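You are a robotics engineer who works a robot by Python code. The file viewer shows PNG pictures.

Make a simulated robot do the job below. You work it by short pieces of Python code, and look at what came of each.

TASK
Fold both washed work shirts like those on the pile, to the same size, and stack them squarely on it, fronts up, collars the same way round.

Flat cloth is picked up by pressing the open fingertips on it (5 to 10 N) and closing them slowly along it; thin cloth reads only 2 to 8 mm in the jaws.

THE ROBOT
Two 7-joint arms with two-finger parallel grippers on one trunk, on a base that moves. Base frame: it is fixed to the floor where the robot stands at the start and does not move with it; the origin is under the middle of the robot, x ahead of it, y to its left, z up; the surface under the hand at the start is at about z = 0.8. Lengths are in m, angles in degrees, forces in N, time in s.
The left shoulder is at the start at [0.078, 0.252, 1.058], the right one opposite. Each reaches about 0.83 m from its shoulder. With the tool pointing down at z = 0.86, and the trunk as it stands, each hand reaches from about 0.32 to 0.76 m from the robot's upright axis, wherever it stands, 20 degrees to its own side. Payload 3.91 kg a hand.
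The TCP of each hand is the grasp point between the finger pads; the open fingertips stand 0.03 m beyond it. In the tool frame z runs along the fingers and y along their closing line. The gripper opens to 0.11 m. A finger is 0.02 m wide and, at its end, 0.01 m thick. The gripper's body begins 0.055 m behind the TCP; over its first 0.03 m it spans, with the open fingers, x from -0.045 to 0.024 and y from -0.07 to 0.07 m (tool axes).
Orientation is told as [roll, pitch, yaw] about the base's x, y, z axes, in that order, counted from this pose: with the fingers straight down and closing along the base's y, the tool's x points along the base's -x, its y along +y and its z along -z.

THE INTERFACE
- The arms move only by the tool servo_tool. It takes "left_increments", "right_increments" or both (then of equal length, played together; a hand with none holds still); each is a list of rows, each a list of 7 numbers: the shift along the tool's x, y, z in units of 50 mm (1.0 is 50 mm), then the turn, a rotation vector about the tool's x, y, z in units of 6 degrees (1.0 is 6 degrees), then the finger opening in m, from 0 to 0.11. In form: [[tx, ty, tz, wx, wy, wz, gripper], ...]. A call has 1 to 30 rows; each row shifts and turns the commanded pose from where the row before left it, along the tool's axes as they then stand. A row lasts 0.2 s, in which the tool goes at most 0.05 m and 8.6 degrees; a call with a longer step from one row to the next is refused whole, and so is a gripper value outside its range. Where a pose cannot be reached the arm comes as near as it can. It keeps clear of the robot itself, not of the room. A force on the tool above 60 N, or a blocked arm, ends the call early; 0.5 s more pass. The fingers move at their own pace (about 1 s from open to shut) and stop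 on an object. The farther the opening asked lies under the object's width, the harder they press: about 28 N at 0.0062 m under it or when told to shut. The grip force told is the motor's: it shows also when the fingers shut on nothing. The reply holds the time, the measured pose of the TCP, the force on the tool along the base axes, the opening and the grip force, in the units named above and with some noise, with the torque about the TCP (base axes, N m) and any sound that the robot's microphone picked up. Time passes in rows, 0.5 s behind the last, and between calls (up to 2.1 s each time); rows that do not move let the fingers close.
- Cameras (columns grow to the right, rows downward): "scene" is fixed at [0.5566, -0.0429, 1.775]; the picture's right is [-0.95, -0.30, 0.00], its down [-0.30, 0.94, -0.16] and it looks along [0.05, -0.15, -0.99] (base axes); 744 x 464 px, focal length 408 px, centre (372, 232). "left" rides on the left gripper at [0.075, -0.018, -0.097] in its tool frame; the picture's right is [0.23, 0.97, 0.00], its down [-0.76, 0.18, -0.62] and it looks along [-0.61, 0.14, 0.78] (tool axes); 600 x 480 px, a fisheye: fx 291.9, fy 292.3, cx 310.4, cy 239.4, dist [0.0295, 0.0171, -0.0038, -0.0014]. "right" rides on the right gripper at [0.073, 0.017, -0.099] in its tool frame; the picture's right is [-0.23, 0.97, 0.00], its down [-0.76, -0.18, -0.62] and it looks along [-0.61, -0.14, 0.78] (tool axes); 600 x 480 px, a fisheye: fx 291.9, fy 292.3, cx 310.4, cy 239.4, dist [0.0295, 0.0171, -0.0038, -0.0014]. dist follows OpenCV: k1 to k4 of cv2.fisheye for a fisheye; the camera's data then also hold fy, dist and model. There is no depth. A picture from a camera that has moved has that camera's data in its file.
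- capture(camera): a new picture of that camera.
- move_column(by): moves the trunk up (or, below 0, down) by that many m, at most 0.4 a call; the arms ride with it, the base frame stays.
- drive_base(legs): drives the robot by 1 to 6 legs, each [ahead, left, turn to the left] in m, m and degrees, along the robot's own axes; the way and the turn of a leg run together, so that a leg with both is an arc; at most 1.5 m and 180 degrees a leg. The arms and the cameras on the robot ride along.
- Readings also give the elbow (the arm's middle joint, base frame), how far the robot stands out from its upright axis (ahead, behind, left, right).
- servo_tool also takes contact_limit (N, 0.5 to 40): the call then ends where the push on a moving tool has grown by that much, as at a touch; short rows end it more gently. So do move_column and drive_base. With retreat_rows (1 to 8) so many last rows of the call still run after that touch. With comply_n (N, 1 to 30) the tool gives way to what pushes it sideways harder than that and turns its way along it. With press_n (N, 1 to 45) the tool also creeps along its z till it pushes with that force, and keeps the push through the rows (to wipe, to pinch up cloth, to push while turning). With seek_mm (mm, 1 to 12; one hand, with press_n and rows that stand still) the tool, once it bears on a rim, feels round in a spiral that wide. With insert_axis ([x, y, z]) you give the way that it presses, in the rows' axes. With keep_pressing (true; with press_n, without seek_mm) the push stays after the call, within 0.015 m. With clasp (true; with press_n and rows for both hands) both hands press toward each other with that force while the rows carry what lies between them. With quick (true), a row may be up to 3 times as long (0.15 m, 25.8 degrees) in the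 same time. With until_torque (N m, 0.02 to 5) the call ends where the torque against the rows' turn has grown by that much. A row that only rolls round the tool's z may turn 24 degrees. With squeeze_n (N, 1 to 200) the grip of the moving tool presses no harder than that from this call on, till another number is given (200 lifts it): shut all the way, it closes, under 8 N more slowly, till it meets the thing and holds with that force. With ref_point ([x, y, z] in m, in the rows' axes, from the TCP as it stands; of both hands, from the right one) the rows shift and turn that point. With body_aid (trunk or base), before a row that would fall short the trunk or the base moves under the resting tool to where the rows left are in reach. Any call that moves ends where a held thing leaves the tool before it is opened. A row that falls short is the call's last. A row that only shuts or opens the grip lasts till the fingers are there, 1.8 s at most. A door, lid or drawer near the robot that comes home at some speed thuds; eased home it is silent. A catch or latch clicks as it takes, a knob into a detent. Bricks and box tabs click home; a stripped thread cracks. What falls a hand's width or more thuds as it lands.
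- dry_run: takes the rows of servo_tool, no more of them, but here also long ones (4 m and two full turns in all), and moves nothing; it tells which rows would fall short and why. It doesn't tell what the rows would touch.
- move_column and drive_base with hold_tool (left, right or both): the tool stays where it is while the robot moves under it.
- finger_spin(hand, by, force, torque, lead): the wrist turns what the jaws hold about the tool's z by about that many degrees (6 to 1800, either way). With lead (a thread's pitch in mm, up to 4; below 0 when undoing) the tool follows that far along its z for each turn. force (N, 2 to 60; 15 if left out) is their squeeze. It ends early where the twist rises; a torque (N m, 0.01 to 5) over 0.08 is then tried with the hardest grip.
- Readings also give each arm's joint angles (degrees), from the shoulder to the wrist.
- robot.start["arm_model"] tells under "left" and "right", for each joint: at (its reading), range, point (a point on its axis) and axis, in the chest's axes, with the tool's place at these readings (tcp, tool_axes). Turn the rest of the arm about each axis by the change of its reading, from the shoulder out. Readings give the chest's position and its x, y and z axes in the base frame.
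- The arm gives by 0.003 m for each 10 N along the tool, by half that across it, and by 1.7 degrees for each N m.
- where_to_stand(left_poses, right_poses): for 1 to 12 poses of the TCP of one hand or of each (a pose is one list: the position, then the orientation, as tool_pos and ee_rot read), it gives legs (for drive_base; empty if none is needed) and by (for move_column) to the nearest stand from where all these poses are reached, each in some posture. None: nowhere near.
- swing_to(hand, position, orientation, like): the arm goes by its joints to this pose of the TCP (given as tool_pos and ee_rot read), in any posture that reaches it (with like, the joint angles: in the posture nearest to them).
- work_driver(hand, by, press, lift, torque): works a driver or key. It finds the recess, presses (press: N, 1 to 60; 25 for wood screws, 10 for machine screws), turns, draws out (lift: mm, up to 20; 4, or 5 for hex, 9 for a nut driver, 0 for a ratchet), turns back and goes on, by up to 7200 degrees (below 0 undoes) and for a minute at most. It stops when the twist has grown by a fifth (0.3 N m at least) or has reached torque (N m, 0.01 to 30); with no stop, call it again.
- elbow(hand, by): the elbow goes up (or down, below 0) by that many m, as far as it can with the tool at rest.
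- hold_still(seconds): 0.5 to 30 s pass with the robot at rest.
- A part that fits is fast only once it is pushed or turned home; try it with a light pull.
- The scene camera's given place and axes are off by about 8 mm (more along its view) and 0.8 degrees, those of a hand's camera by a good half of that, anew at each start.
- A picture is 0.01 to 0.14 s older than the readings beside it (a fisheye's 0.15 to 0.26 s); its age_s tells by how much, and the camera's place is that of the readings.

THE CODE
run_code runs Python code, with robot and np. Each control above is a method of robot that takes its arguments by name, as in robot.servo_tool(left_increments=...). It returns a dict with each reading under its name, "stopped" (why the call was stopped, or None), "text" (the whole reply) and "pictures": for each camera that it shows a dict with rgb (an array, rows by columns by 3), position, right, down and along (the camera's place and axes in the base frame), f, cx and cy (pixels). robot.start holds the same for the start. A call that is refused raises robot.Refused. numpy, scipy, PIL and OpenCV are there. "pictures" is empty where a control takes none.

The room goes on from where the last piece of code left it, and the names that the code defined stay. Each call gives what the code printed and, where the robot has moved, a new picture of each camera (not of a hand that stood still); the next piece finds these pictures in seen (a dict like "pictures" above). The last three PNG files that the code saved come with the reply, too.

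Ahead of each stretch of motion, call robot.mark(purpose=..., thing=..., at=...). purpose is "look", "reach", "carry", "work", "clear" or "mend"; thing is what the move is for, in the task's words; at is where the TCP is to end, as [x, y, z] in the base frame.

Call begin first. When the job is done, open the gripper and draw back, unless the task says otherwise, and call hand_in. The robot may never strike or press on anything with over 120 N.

Request:
begin()

```text
The code runs in /workdir/runs/start0.
clock: 0.0
left_tool_pos: [0.4302, -0.0072, 1.0876]
left_ee_rot: [0.4, 0.4, 0.1]
left_ft_force: [0.0, 0.0, 0.0]
left_wrist_torque: [0.0, 0.0, 0.0]
left_gripper_width: 0.11
left_gripper_force: 0.1
left_joint angles: [150.5, 11.2, -85.3, 91.1, -61.7, 99.3, -96.6]
left_elbow: [0.37, 0.2881, 1.2161]
right_tool_pos: [0.3723, -0.3678, 1.0973]
right_ee_rot: [0.0, -0.5, 0.3]
right_ft_force: [0.0, 0.0, 0.0]
right_wrist_torque: [0.0, 0.0, 0.0]
right_gripper_width: 0.11
right_gripper_force: 0.1
right_joint angles: [29.1, 120.3, 29.0, 116.2, 127.8, -95.7, 36.8]
right_elbow: [0.115, -0.532, 1.237]
trunk travel left (down, up): [-0.321, 0.194]
robot x, y, heading: [0.0007, -0.0013, 0.1]
stands out: [0.48, 0.31, 0.35, 0.61]
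chest position: [0.0607, 0.0001, 1.0688]
chest axes: [[0.8434, 0.0, -0.5373], [0.0, 1.0, 0.0], [0.5373, 0.0, 0.8434]]
at 0 s; pictures: scene, right, left
```

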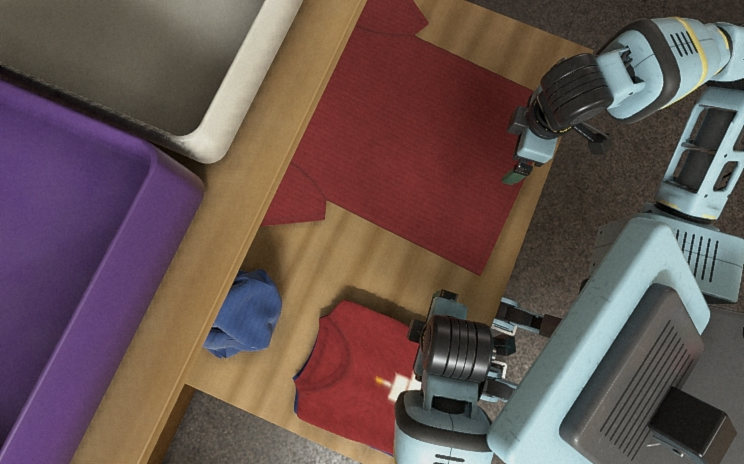

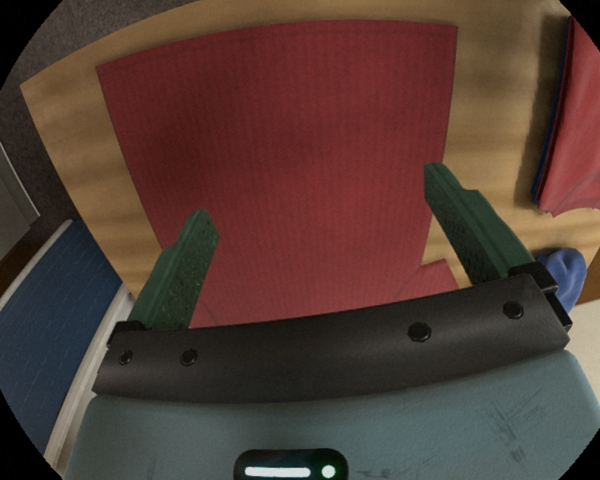

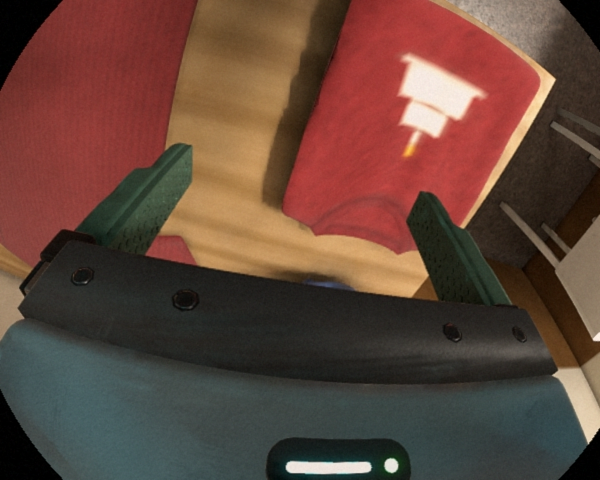

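```python
import numpy as np, cv2
from PIL import Image
s=robot.start
print({k:v for k,v in s.items() if k not in('pictures','text','arm_model')})
for c,p in s['pictures'].items():
    print(c,{k:v for k,v in p.items() if k!='rgb'})
    im=Image.fromarray(p['rgb']); im=im.resize((im.width*2,im.height*2),Image.LANCZOS); im.save(f'{c}0.png')
print(s['arm_model'])
```

```text
{'stopped': None, 'clock': 0.0, 'left_tool_pos': [0.4302, -0.0072, 1.0876], 'left_ee_rot': [0.4, 0.4, 0.1], 'left_ft_force': [0.0, 0.0, 0.0], 'left_wrist_torque': [0.0, 0.0, 0.0], 'left_gripper_width': 0.11, 'left_gripper_force': 0.1, 'left_joint angles': [150.5, 11.2, -85.3, 91.1, -61.7, 99.3, -96.6], 'left_elbow': [0.37, 0.2881, 1.2161], 'right_tool_pos': [0.3723, -0.3678, 1.0973], 'right_ee_rot': [0.0, -0.5, 0.3], 'right_ft_force': [0.0, 0.0, 0.0], 'right_wrist_torque': [0.0, 0.0, 0.0], 'right_gripper_width': 0.11, 'right_gripper_force': 0.1, 'right_joint angles': [29.1, 120.3, 29.0, 116.2, 127.8, -95.7, 36.8], 'right_elbow': [0.115, -0.532, 1.237], 'trunk travel left (down, up)': [-0.321, 0.194], 'robot x, y, heading': [0.0007, -0.0013, 0.1], 'stands out': [0.48, 0.31, 0.35, 0.61], 'chest position': [0.0607, 0.0001, 1.0688], 'chest axes': [[0.8434, 0.0, -0.5373], [0.0, 1.0, 0.0], [0.5373, 0.0, 0.8434]]}
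scene {'position': array([ 0.5566, -0.0429,  1.775 ]), 'right': array([-0.9535, -0.3015,  0.    ]), 'down': array([-0.2978,  0.9417, -0.1564]), 'along': array([ 0.0472, -0.1492, -0.9877]), 'f': 407.5, 'cx': 372.0, 'cy': 232.0, 'age_s': 0.111}
right {'position': array([ 0.2985, -0.3509,  1.1946]), 'right': array([0.2208, 0.9754, 0.0031]), 'down': array([ 0.7566, -0.1733,  0.6305]), 'along': array([ 0.6155, -0.1369, -0.7762]), 'f': 291.9, 'cx': 310.4, 'cy': 239.4, 'fy': 292.3, 'dist': array([ 0.0295,  0.0171, -0.0038, -0.0014]), 'model': 'fisheye', 'age_s': 0.202}
left {'position': array([ 0.3561, -0.0248,  1.1849]), 'right': array([-0.2296,  0.9733,  0.0074]), 'down': array([0.7643, 0.1757, 0.6206]), 'along': array([ 0.6026,  0.1481, -0.7842]), 'f': 291.9, 'cx': 310.4, 'cy': 239.4, 'fy': 292.3, 'dist': array([ 0.0295,  0.0171, -0.0038, -0.0014]), 'model': 'fisheye', 'age_s': 0.244}
{'left': {'at': [150.5, 11.25, -85.29, 91.13, -61.67, 99.31, -96.58], 'range': [[-66.0, 170.0], [-23.0, 147.0], [-147.0, 147.0], [2.0, 144.0], [-164.0, 164.0], [-115.0, 115.0], [-172.0, 172.0]], 'point': [[0.02, 0.182, 0.0], [0.02, 0.252, 0.0], [0.0682, 0.2715, 0.0852], [0.1815, 0.2876, 0.2904], [0.1974, 0.1964, 0.335], [0.2005, -0.0086, 0.3753], [0.2297, -0.0082, 0.3287]], 'axis': [[0.0, -1.0, 0.0], [-0.8704, 0.0, 0.4924], [-0.483, -0.195, -0.8536], [0.8753, -0.0805, -0.4768], [-0.0147, 0.9812, -0.1927], [0.8408, 0.1164, 0.5287], [-0.5316, -0.0065, 0.8469]], 'slides': [False, False, False, False, False, False, False], 'tcp': [0.3015, -0.0073, 0.2144], 'tool_axes': [[-0.847, -0.0019, -0.5317], [-0.0051, 1.0, 0.0045], [0.5316, 0.0065, -0.8469]]}, 'right': {'at': [29.1, 120.28, 28.96, 116.17, 127.81, -95.67, 36.75], 'range': [[-66.0, 170.0], [-23.0, 147.0], [-147.0, 147.0], [2.0, 144.0], [-164.0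, 164.0], [-115.0, 115.0], [-172.0, 172.0]], 'point': [[0.02, -0.182, 0.0], [0.02, -0.252, 0.0], [-0.0045, -0.3382, 0.044], [-0.0448, -0.5321, 0.1704], [0.0162, -0.4931, 0.2434], [0.144, -0.3678, 0.351], [0.1739, -0.3677, 0.3049]], 'axis': [[0.0, -1.0, 0.0], [-0.8738, 0.0, -0.4864], [-0.2453, -0.8635, 0.4406], [-0.7905, 0.4413, 0.4248], [0.6119, 0.6, 0.5154], [0.5063, -0.7977, 0.3276], [0.5443, 0.0009, -0.8389]], 'slides': [False, False, False, False, False, False, False], 'tcp': [0.2474, -0.3676, 0.1916], 'tool_axes': [[-0.8389, -0.0058, -0.5443], [-0.0054, 1.0, -0.0024], [0.5443, 0.0009, -0.8389]]}}
at 0 s; pictures: scene0.png, right0.png, left0.png
```

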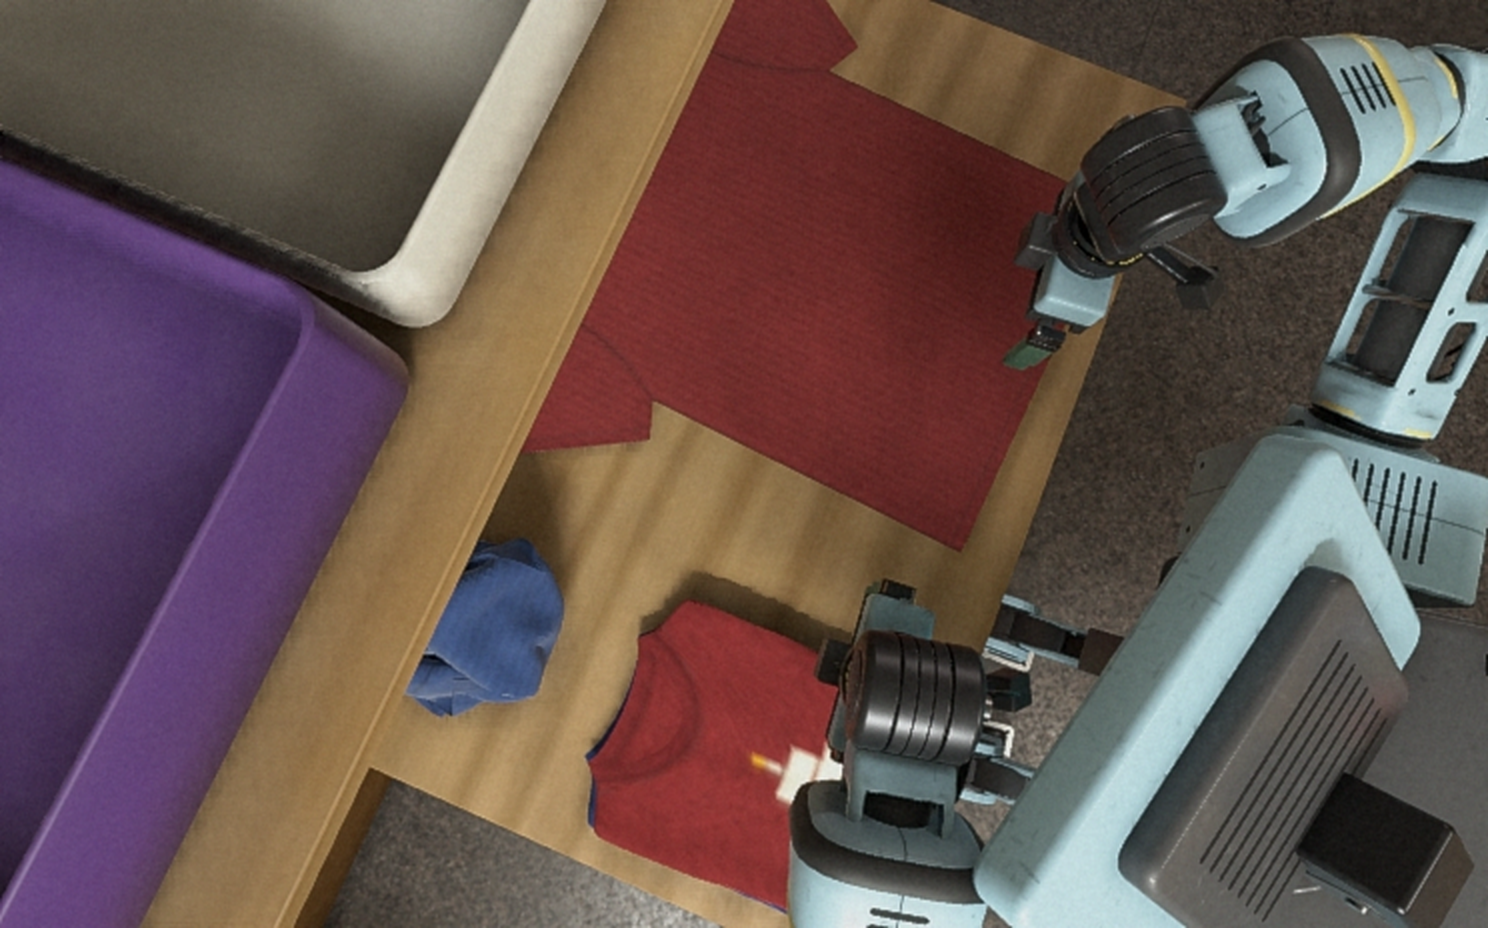

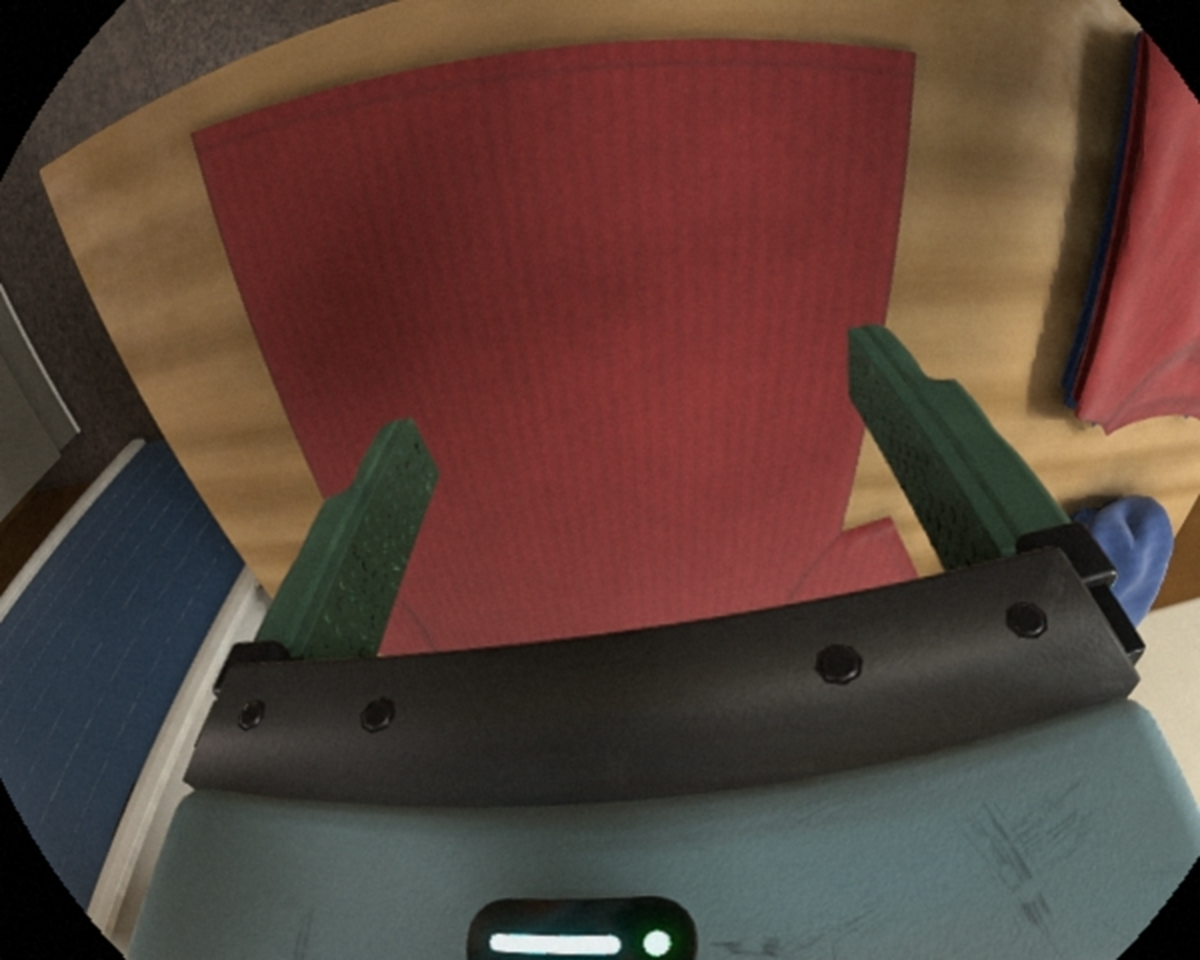

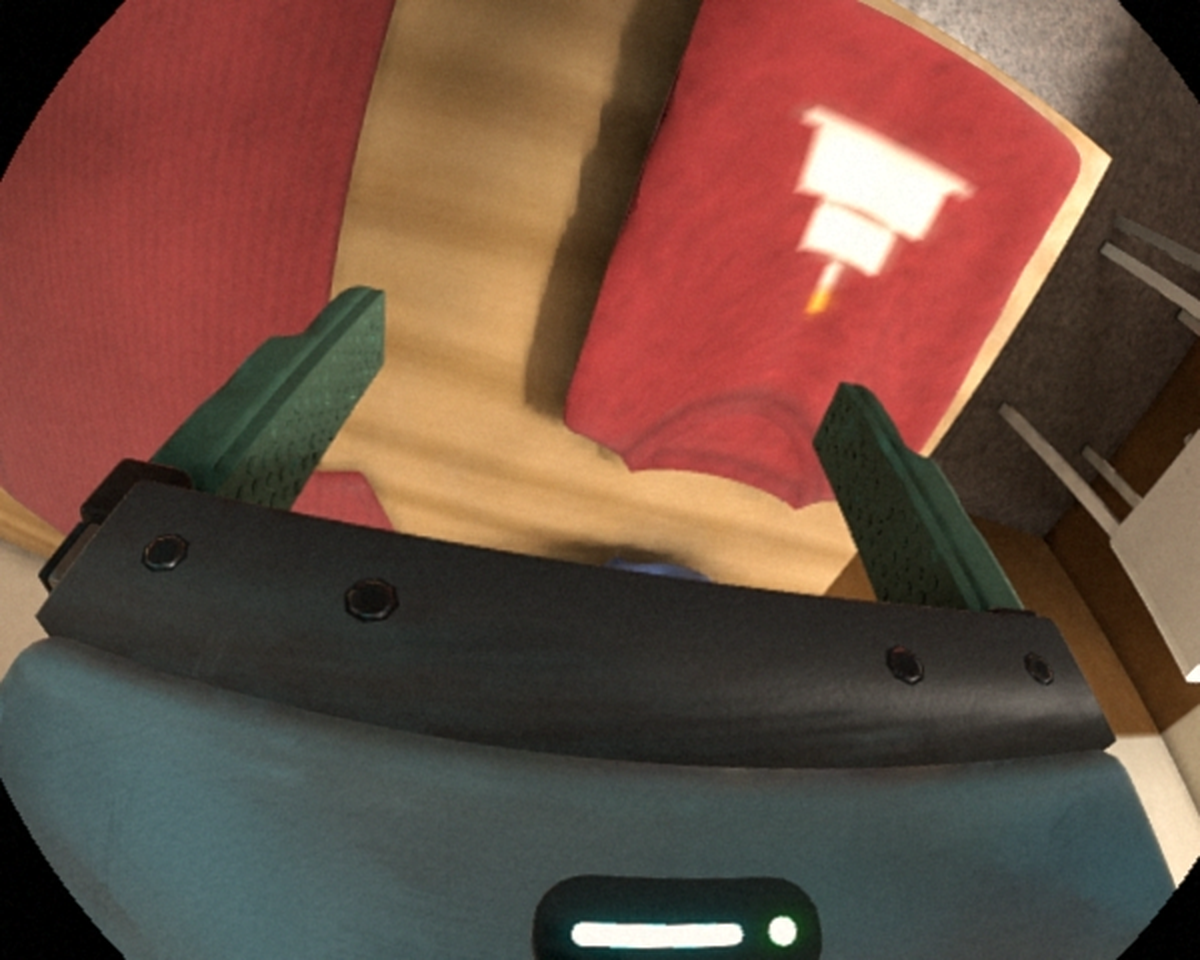

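```python
from PIL import ImageDraw
from scipy.spatial.transform import Rotation as Rot
def proj(p,P):
    P=np.asarray(P,float); d=P-np.asarray(p['position'])
    x=d@np.asarray(p['right']); y=d@np.asarray(p['down']); z=d@np.asarray(p['along'])
    if p.get('model')=='fisheye':
        r=np.hypot(x,y); th=np.arctan2(r,z); k=p['dist']
        td=th*(1+k[0]*th**2+k[1]*th**4+k[2]*th**6+k[3]*th**8)
        s=td/np.maximum(r,1e-9)
        u=p['cx']+p['f']*x*s; v=p['cy']+p['fy']*y*s
        u=np.where(th>1.45,-1e4,u)
    else:
        u=p['cx']+p['f']*x/z; v=p['cy']+p['f']*y/z
    return np.stack([u,v],-1)
def ray(p,u,v):
    if p.get('model')=='fisheye':
        a=(u-p['cx'])/p['f']; b=(v-p['cy'])/p['fy']; td=np.hypot(a,b); th=td; k=p['dist']
        for _ in range(20):
            th=th-(th*(1+k[0]*th**2+k[1]*th**4+k[2]*th**6+k[3]*th**8)-td)/(1+3*k[0]*th**2+5*k[1]*th**4+7*k[2]*th**6+9*k[3]*th**8)
        s=np.sin(th)/max(td,1e-9); d=np.array([a*s,b*s,np.cos(th)])
    else:
        d=np.array([(u-p['cx'])/p['f'],(v-p['cy'])/p['f'],1.0])
    d=d[0]*np.asarray(p['right'])+d[1]*np.asarray(p['down'])+d[2]*np.asarray(p['along'])
    return d/np.linalg.norm(d)
def hit(p,u,v,z=0.8):
    d=ray(p,u,v); o=np.asarray(p['position']); return o+d*(z-o[2])/d[2]
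def tri(obs):
    A=np.zeros((3,3));b=np.zeros(3)
    for p,u,v in obs:
        d=ray(p,u,v);M=np.eye(3)-np.outer(d,d);A+=M;b+=M@np.asarray(p['position'])
    X=np.linalg.solve(A,b)
    return X,[np.round(proj(p,X)-[u,v],1) for p,u,v in obs]
def ortho(p,z=0.8,xr=(0.2,1.1),yr=(-0.85,0.45),res=0.001,grid=0.1,name=None,gain=1.0,marks=()):
    # up = +x, left = +y
    xs=np.arange(xr[1],xr[0],-res); ys=np.arange(yr[1],yr[0],-res)
    X,Y=np.meshgrid(xs,ys,indexing='ij'); P=np.stack([X,Y,np.full_like(X,z)],-1)
    uv=proj(p,P).astype(np.float32)
    im=cv2.remap(np.ascontiguousarray(p['rgb']),uv[...,0],uv[...,1],cv2.INTER_CUBIC)
    if gain!=1: im=np.clip(im*gain,0,255).astype(np.uint8)
    if name is None: return im
    I=Image.fromarray(im); D=ImageDraw.Draw(I,'RGBA')
    if grid:
        for x in np.arange(np.ceil(xr[0]/grid)*grid,xr[1],grid):
            r=(xr[1]-x)/res; D.line([0,r,I.width,r],fill=(255,255,255,60)); D.text((2,r-11),f'{x:.2f}',fill=(255,255,0,255))
        for y in np.arange(np.ceil(yr[0]/grid)*grid,yr[1],grid):
            c=(yr[1]-y)/res; D.line([c,0,c,I.height],fill=(255,255,255,60)); D.text((c+2,2),f'{y:.2f}',fill=(255,255,0,255))
    for m in marks:
        m=np.asarray(m,float)
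        if m.ndim==1:
            r=(xr[1]-m[0])/res;c=(yr[1]-m[1])/res; D.ellipse([c-3,r-3,c+3,r+3],outline=(0,255,0,255))
        else:
            D.line([((yr[1]-q[1])/res,(xr[1]-q[0])/res) for q in m],fill=(0,255,0,200))
    I.save(name); return im
P0=robot.start['pictures']
for c in P0: ortho(P0[c],name=f'o_{c}.png',gain=1.2)
print(tri([(P0['scene'],481,275),(P0['right'],457.5,26.5)]))
print(tri([(P0['scene'],327,201),(P0['right'],421,266)]))
print(tri([(P0['scene'],324.5,219.5),(P0['right'],445.5,259),(P0['left'],180.5,236.5)]))
print(tri([(P0['scene'],320,317.5),(P0['right'],553,217),(P0['left'],315,235)]))
print(tri([(P0['scene'],293.5,378),(P0['left'],398,254)]))
print(tri([(P0['scene'],377,380),(P0['left'],407,155)]))
```

```text
(array([ 0.31738177, -0.16535983,  0.80691423]), [array([3.1, 2.4]), array([-2.4,  6.3])])
(array([ 0.72885108, -0.22577981,  0.80119878]), [array([0.4, 1.9]), array([-1.8,  1.6])])
(array([ 0.71514132, -0.17913672,  0.79756534]), [array([2.3, 3.2]), array([-4.4, -1.8]), array([-0. ,  6.7])])
(array([0.64572534, 0.04858304, 0.81468337]), [array([3.2, 5.5]), array([-4.5, -1.2]), array([-3.3,  7.2])])
(array([0.66689896, 0.2046844 , 0.78465969]), [array([1.1, 6.9]), array([-8.2,  1.1])])
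(array([0.48094421, 0.14598284, 0.78271647]), [array([1.5, 4.8]), array([-7.1,  1.7])])
at 0 s; pictures: o_scene.png, o_right.png, o_left.png
```

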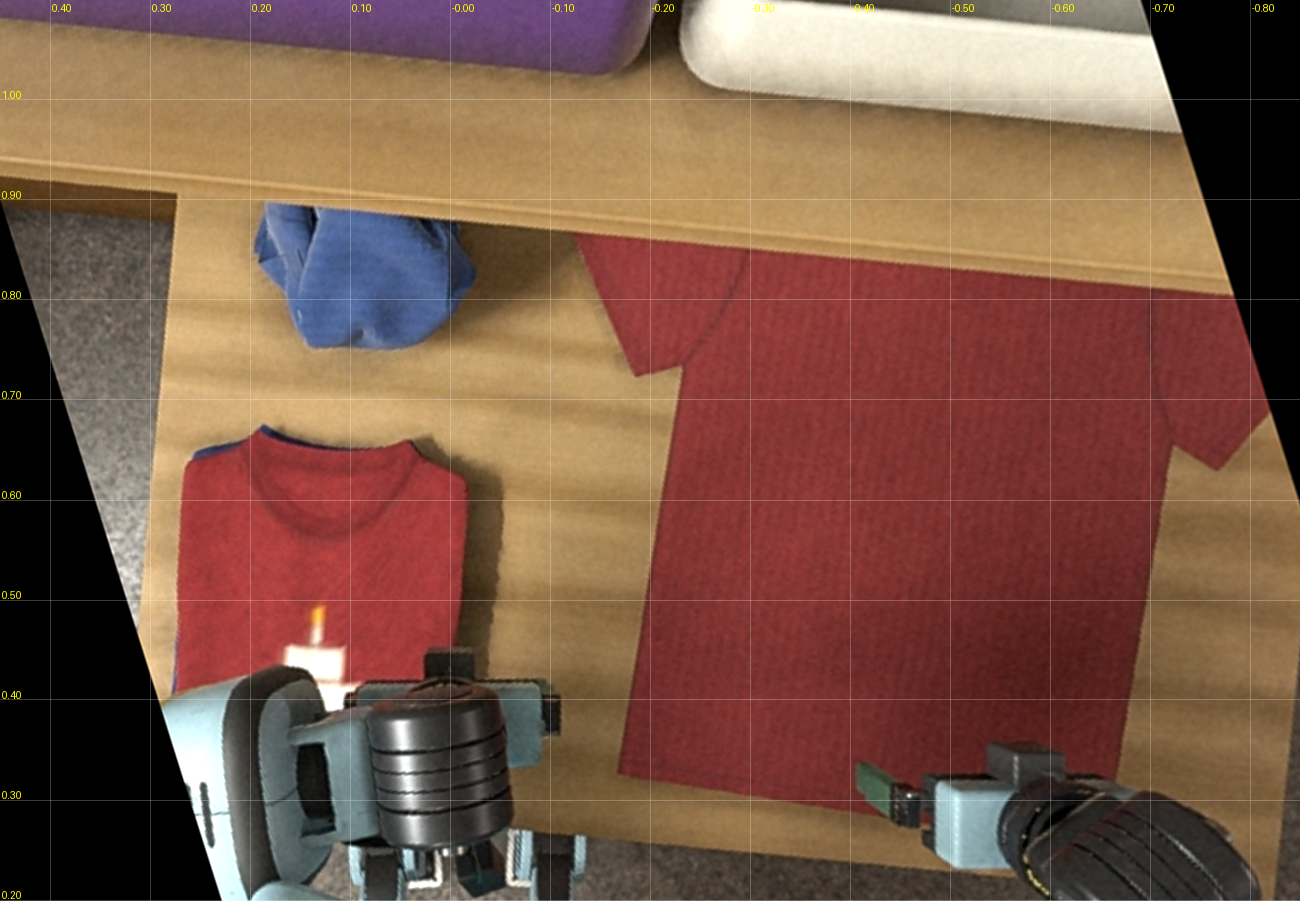

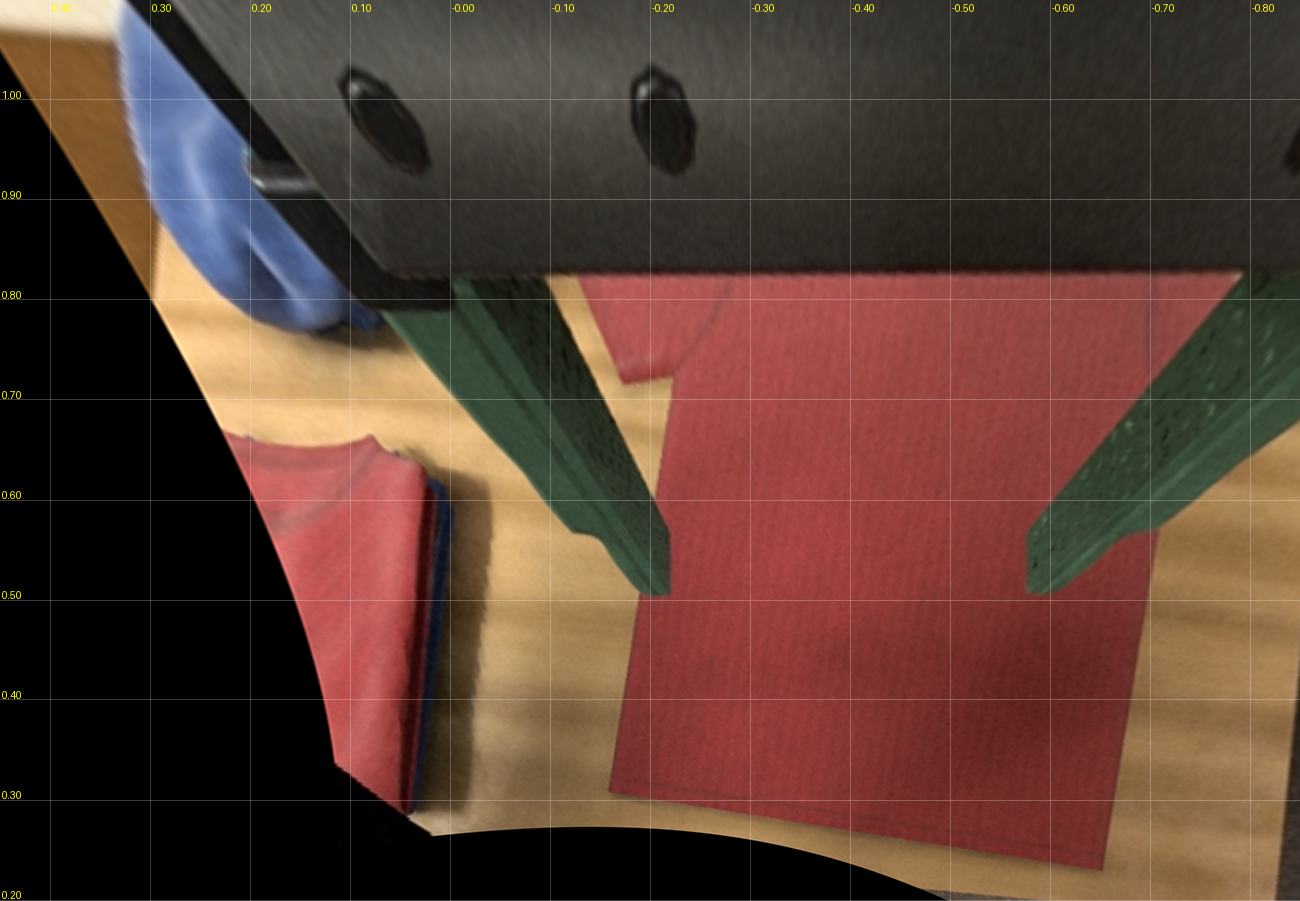

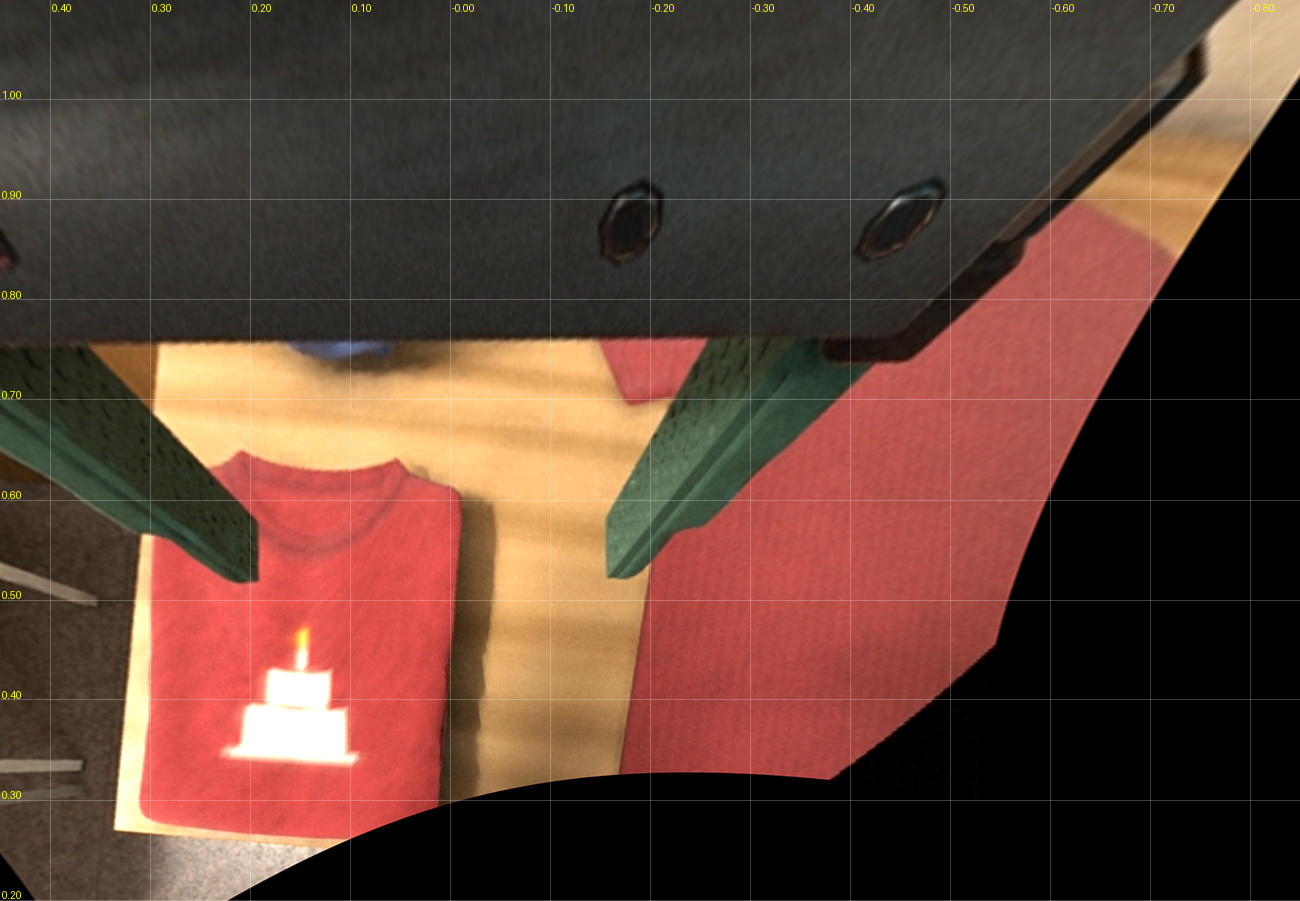

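```python
print([m for m in dir(robot) if not m.startswith('_')])
for pose in ([0.85,-0.15,0.83,0,0,0],[0.85,-0.15,0.83,0,-30,0],[0.92,-0.25,0.83,0,-45,0],[0.76,-0.25,0.83,0,0,0]):
    r=robot.where_to_stand(right_poses=[pose]); print(pose,r['text'])
```

```text
['Refused', 'start']
[0.85, -0.15, 0.83, 0, 0, 0] legs: [[0.225, 0.0, 0.0], [0.0, 0.0, 30.0]]
by: 0.1
[0.85, -0.15, 0.83, 0, -30, 0] legs: [[0.15, 0.0, 0.0], [0.0, 0.0, 15.0]]
by: 0.0
[0.92, -0.25, 0.83, 0, -45, 0] legs: [[0.15, 0.0, 0.0], [0.0, 0.0, 15.0]]
by: 0.0
[0.76, -0.25, 0.83, 0, 0, 0] legs: [[0.15, 0.0, 0.0], [0.0, 0.0, 15.0]]
by: 0.0
at 0 s; pictures: scene
```

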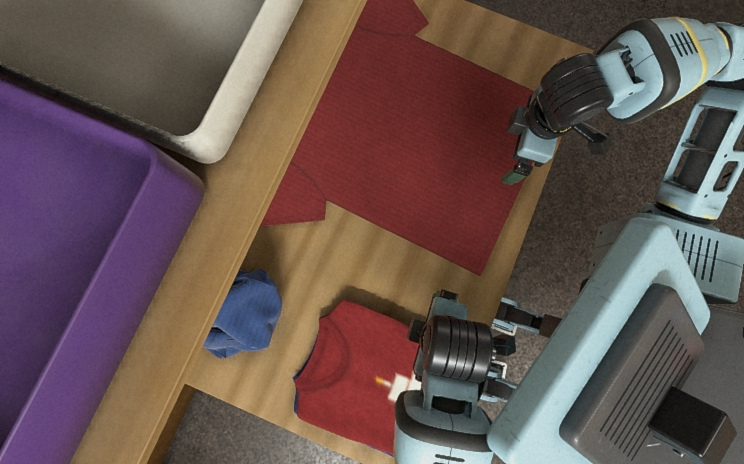

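```python
R0=np.diag([-1.,1,-1])
def rpy2R(e): return Rot.from_euler('xyz',e,degrees=True).as_matrix()@R0
def R2rpy(R): return Rot.from_matrix(R@R0.T).as_euler('xyz',degrees=True)
AM=robot.start['arm_model']
def fk(h,q,chest=None,full=False):
    m=AM[h]; dq=np.radians(np.asarray(q)-m['at']); R=np.eye(3); t=np.zeros(3); pts=[];axs=[]
    for i in range(7):
        a=np.array(m['axis'][i]);a/=np.linalg.norm(a); p=np.array(m['point'][i])
        pts.append(R@p+t); axs.append(R@a)
        Ri=Rot.from_rotvec(a*dq[i]).as_matrix()
        t=R@(p-Ri@p)+t; R=R@Ri
    P=R@np.array(m['tcp'])+t; RT=R@np.array(m['tool_axes']).T
    pts=np.array(pts);axs=np.array(axs)
    if chest is not None:
        cp,cR=chest; P=cR@P+cp; RT=cR@RT; pts=pts@cR.T+cp; axs=axs@cR.T
    return (P,RT,pts,axs) if full else (P,RT)
def chest_of(r): return (np.array(r['chest position']),np.array(r['chest axes']).T)
S=robot.start
for h in('left','right'):
    P,RT,pts,axs=fk(h,S[h+'_joint angles'],chest_of(S),True); print(P,R2rpy(RT)); print(np.round(pts,3))
    print(np.linalg.norm(pts[3]-pts[1]),np.linalg.norm(pts[5]-pts[3]),np.linalg.norm(P-pts[5]))
p=robot.capture(camera='scene'); print(p.keys())
sc=p['pictures']['scene']
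im=Image.fromarray(sc['rgb']).crop((400,230,744,464)).resize((1376,936),Image.LANCZOS); im=im.point(lambda v:int(255*(v/255)**0.7)); im.save('a.png')
im=Image.fromarray(sc['rgb']).crop((170,240,430,464)).resize((1300,1120),Image.LANCZOS); im=im.point(lambda v:int(255*(v/255)**0.7)); im.save('b.png')
```

```text
[ 0.43023482 -0.00748633  1.08754261] [0.38486307 0.35583146 0.08103085]
[[ 0.078  0.182  1.058]
 [ 0.078  0.252  1.058]
 [ 0.164  0.272  1.104]
 [ 0.37   0.287  1.216]
 [ 0.407  0.196  1.245]
 [ 0.431 -0.009  1.278]
 [ 0.431 -0.008  1.223]]
0.3341906788682169 0.308712750471592 0.18997904076551406
[ 0.37216405 -0.36739003  1.097585  ] [-0.00803171 -0.47996115  0.32745654]
[[ 0.078 -0.182  1.058]
 [ 0.078 -0.252  1.058]
 [ 0.081 -0.338  1.108]
 [ 0.114 -0.532  1.237]
 [ 0.205 -0.493  1.266]
 [ 0.371 -0.367  1.288]
 [ 0.371 -0.367  1.233]]
0.33420308923752723 0.30863781822612485 0.19000130548402624
dict_keys(['stopped', 'text', 'taken', 'pictures'])
at 0 s; pictures: a.png, b.png
```

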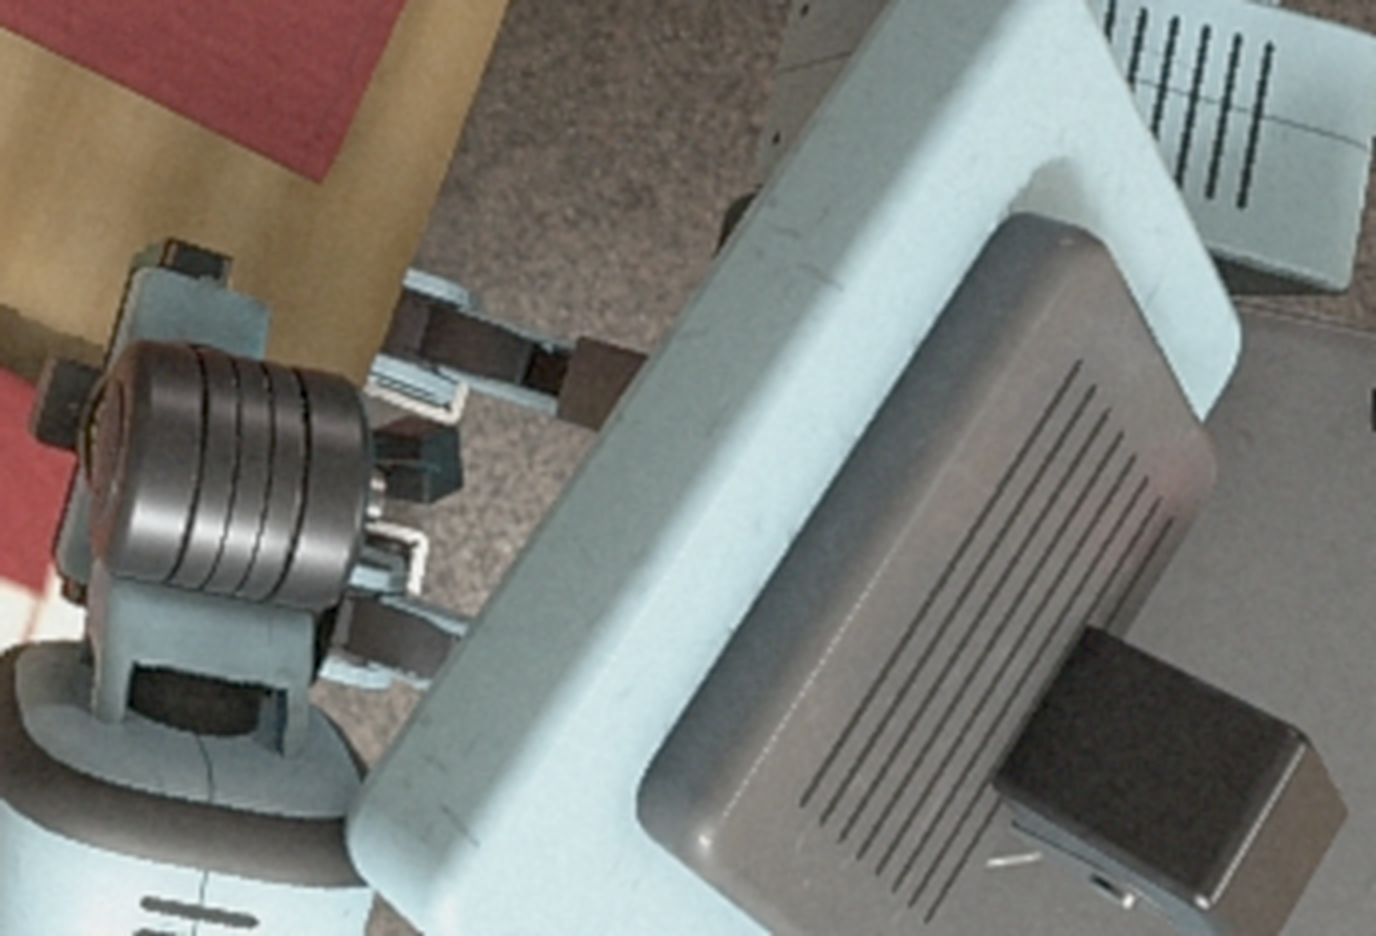

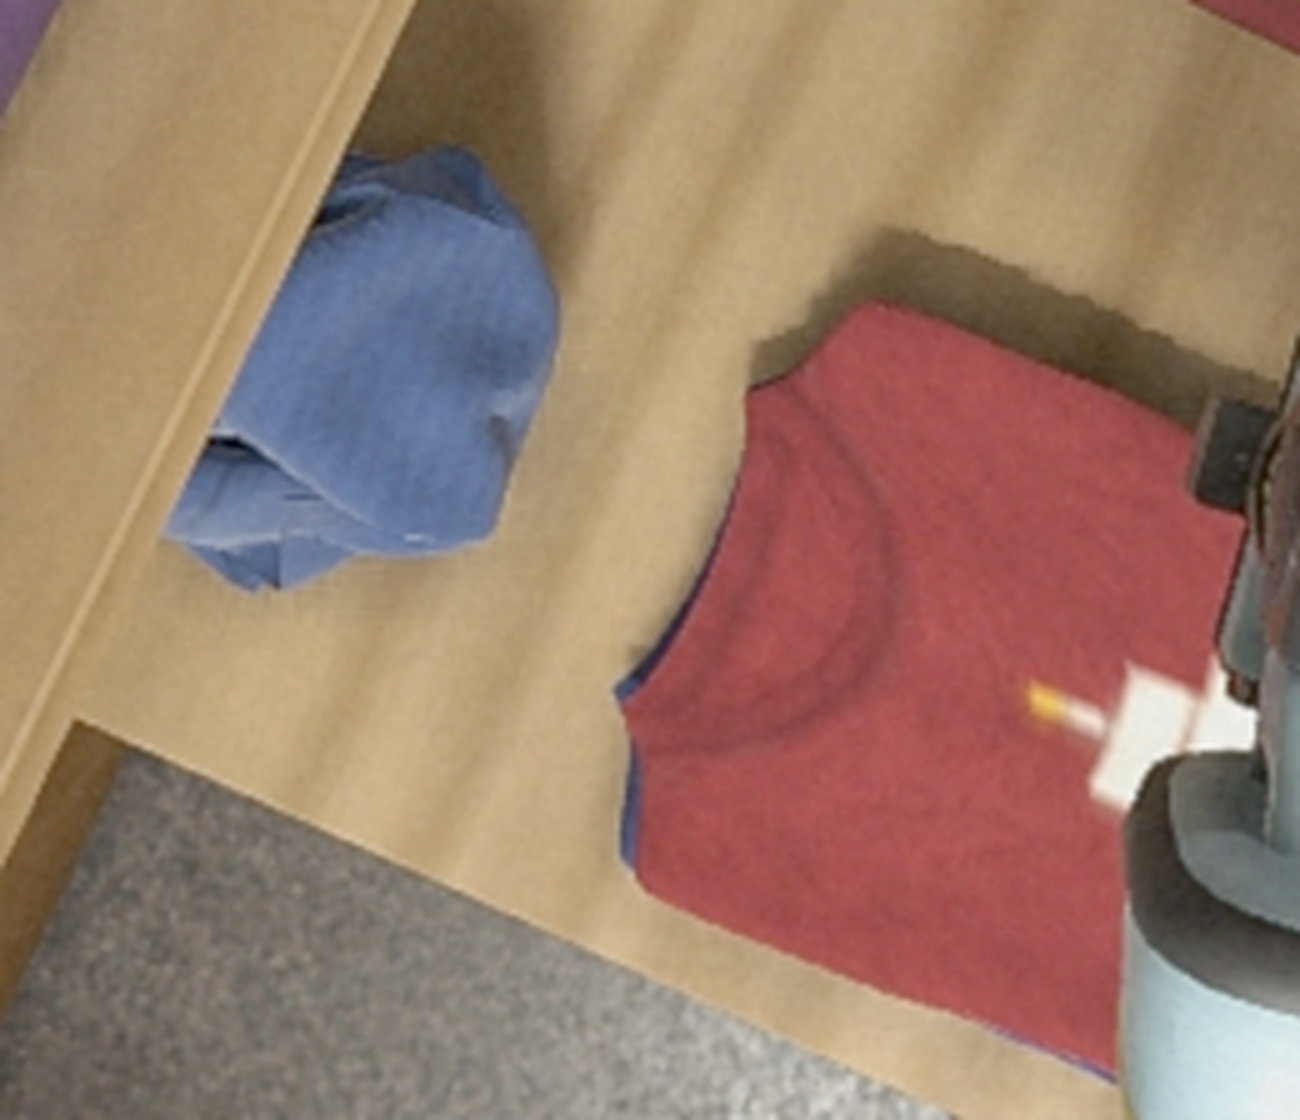

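```python
from scipy.interpolate import CubicSpline, PchipInterpolator
from scipy.spatial.transform import Slerp, RotationSpline
ST={'r':robot.start}
def upd(r,show=True):
    if 'left_tool_pos' in r: ST['r']=r
    if show:
        print('t',r.get('clock'),'stopped:',r.get('stopped'))
        for h in('left','right'):
            print(' ',h,r[h+'_tool_pos'],r[h+'_ee_rot'],'F',r[h+'_ft_force'],'w',r[h+'_gripper_width'],'g',r[h+'_gripper_force'],'q',r[h+'_joint angles'],'el',r[h+'_elbow'])
        ex=[l for l in r['text'].split('\n') if not l.startswith(('left_','right_','clock','chest axes','trunk travel','stands out','chest position'))]
        print('  ',' | '.join(ex))
    return r
def cur(h):
    r=ST['r']; return np.array(r[h+'_tool_pos']),rpy2R(r[h+'_ee_rot'])
GR={'left':0.11,'right':0.11}
def toR(e): 
    e=np.asarray(e,float); return e if e.shape==(3,3) else rpy2R(e)
def dense(h,keys,start=None,N=400,times=None):
    p0,r0=start if start is not None else cur(h)
    Ps=[p0];Rs=[r0];Gs=[GR[h]]
    for k in keys:
        Ps.append(np.array(k[0],float) if k[0] is not None else Ps[-1]); Rs.append(toR(k[1]) if len(k)>1 and k[1] is not None else Rs[-1]); Gs.append(k[2] if len(k)>2 and k[2] is not None else Gs[-1])
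    Ps=np.array(Ps); RR=Rot.from_matrix(np.array(Rs))
    if times is None:
        d=np.maximum(np.linalg.norm(np.diff(Ps,axis=0),axis=1),np.degrees((RR[:-1].inv()*RR[1:]).magnitude())*0.05/8.6)+1e-4
        t=np.r_[0,np.cumsum(d)]
    else: t=np.r_[0,times]
    t=t/t[-1]; s=np.linspace(0,1,N)
    P=PchipInterpolator(t,Ps)(s) if len(t)>2 else Ps[0]+np.outer(s,Ps[1]-Ps[0])
    return P,Slerp(t,RR)(s),np.interp(s,t,Gs)
def plan(L=None,R=None,v=0.04,w=7.0,ease=True,times=None,starts={},nmin=1):
    D={h:dense(h,k,starts.get(h),times=times) for h,k in(('left',L),('right',R)) if k is not None}
    c=0
    for P,Q,G in D.values():
        c=np.maximum(c,np.maximum(np.linalg.norm(np.diff(P,axis=0),axis=1)/v,np.degrees((Q[:-1].inv()*Q[1:]).magnitude())/w))
    c=np.r_[0,np.cumsum(c+1e-9)]; T=c[-1]
    n=max(nmin,int(np.ceil(T+(1.2 if ease and T>1 else 0))))
    wts=np.ones(n)
    if ease and n>=3: wts[0]=wts[-1]=0.4
    u=np.r_[0,np.cumsum(wts)]/wts.sum()*T
    s=np.interp(u,c,np.linspace(0,1,len(c))); out={}
    for h,(P,Q,G) in D.items():
        g=np.linspace(0,1,len(P))
        out[h]=(np.stack([np.interp(s,g,P[:,i]) for i in range(3)],1),Slerp(g,Q)(np.clip(s,0,1)).as_matrix(),np.interp(s,g,G))
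    return out
def rows_of(P,Q,G):
    rows=[]
    for i in range(1,len(P)):
        dt=Q[i-1].T@(P[i]-P[i-1])/0.05; dw=np.degrees(Rot.from_matrix(Q[i-1].T@Q[i]).as_rotvec())/6
        rows.append([float(x) for x in np.r_[dt,dw,np.clip(G[i],0,0.11)]])
    return rows
def run(pl,show=True,**kw):
    rows={h:rows_of(*pl[h]) for h in pl}; n=len(next(iter(rows.values())))
    k=int(np.ceil(n/30)); m=int(np.ceil(n/k))
    for i in range(0,n,m):
        r=robot.servo_tool(**{h+'_increments':rows[h][i:i+m] for h in rows},**kw)
        for h in rows: GR[h]=rows[h][i:i+m][-1][6]
        upd(r,show and (i+m>=n or r['stopped'] is not None))
        if r['stopped']: break
    return r
def dry(pl):
    rows={h:rows_of(*pl[h]) for h in pl}
    r=robot.dry_run(**{h+'_increments':rows[h][:30] for h in rows}); print(len(next(iter(rows.values()))),'rows:',r['text']); return r
def go(L=None,R=None,v=0.04,w=7.0,times=None,ease=True,nmin=1,show=True,**kw):
    return run(plan(L,R,v,w,ease,times,nmin=nmin),show=show,**kw)
def cap(c): return robot.capture(camera=c)['pictures'][c]
def save(p,name,k=2,gam=1.0,box=None):
    im=Image.fromarray(p['rgb'])
    if box: im=im.crop(box)
    im=im.resize((int(im.width*k),int(im.height*k)),Image.LANCZOS)
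    if gam!=1: im=im.point(lambda v:int(255*(v/255)**gam))
    im.save(name)
pl=plan(L=[([0.53,0.0,1.17],[0,-55,0])])
r=dry(pl)
```

```text
10 rows: left hand would fall short: row 3, 4, 5, 6, 7 (row 3: the arm would meet the robot's body; short by 0.006 m and 3.0 degrees; the last pose is in reach with the trunk moved by 0.05 m; with body_aid the robot looks for a place from which the rows are in reach)
at 0 s; pictures: scene
```

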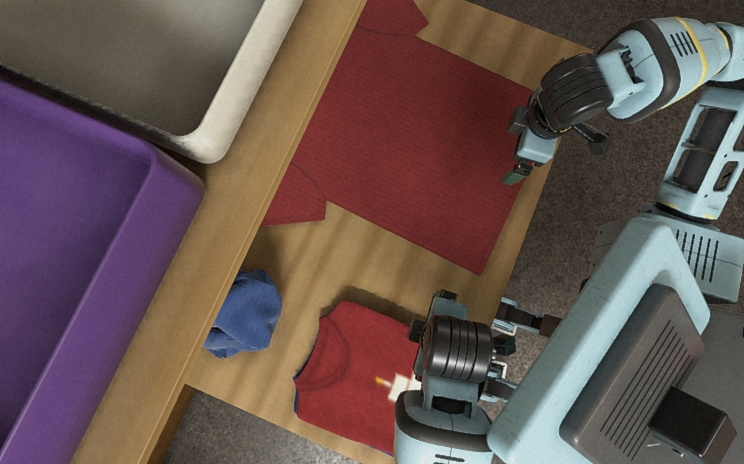

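```python
for tgt in (([0.55,0.08,1.15],[0,-55,0]),([0.55,0.08,1.15],[0,-55,-15]),([0.55,0.0,1.15],[0,-55,-20]),([0.55,0.05,1.10],[0,-60,-15])):
    r=dry(plan(L=[tgt]))
r=dry(plan(R=[([0.53,-0.37,1.17],[0,-55,0])]))
print(r.keys())
```

```text
10 rows: left hand would fall short: row 5, 6, 7, 8 (row 5: the arm would meet the robot's body; short by 0.007 m and 2.0 degrees; another posture of the arm reaches the last pose; with body_aid the robot looks for a place from which the rows are in reach)
10 rows: left hand would fall short: row 4, 5, 6, 7 (row 4: the arm would meet the robot's body; short by 0.005 m and 2.0 degrees; another posture of the arm reaches the last pose; with body_aid the robot looks for a place from which the rows are in reach)
10 rows: every row is in reach
11 rows: every row is in reach
9 rows: every row is in reach
dict_keys(['stopped', 'text', 'every row is in reach', 'pictures'])
at 0 s; pictures: scene
```

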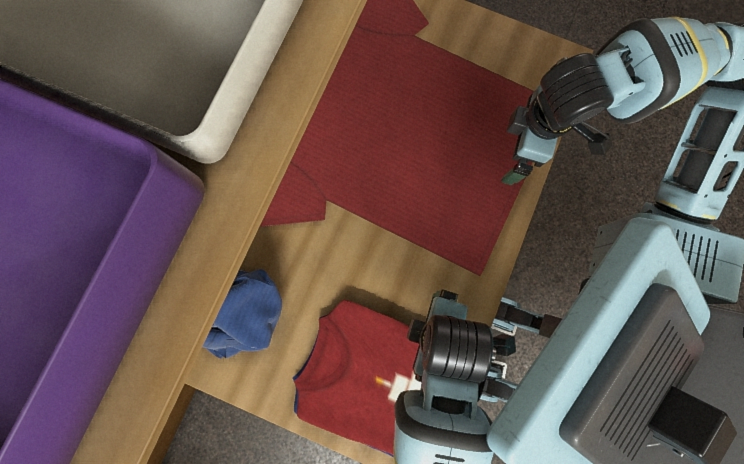

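```python
robot.mark(purpose="look",thing="shelf over the work shirts",at=[0.55,0.0,1.15])
r=go(L=[([0.55,0.0,1.15],[0,-55,-20])])
pL1=cap('left'); save(pL1,'a.png',2,0.8)
ortho(pL1,name='b.png',xr=(0.4,1.2))
```

```text
t 2.7 stopped: None
  left [0.5499, 0.0005, 1.1502] [-0.2, -54.9, -19.9] F [-0.5, 0.0, 0.3] w 0.11 g 0.1 q [143.2, 22.1, -77.3, 106.5, -115.9, 81.4, -112.7] el [0.3741, 0.3501, 1.1771]
  right [0.3723, -0.3678, 1.0973] [0.1, -0.5, 0.3] F [0.1, -0.1, 0.1] w 0.11 g 0.0 q [29.1, 120.3, 28.9, 116.2, 127.8, -95.7, 36.8] el [0.114, -0.5321, 1.237]
   left joints allow a turn about the tool's z of: [60.0, -320.0] | robot x, y, heading: [0.0007, -0.0013, 0.1]
at 3 s; pictures: scene, left, a.png, b.png
```

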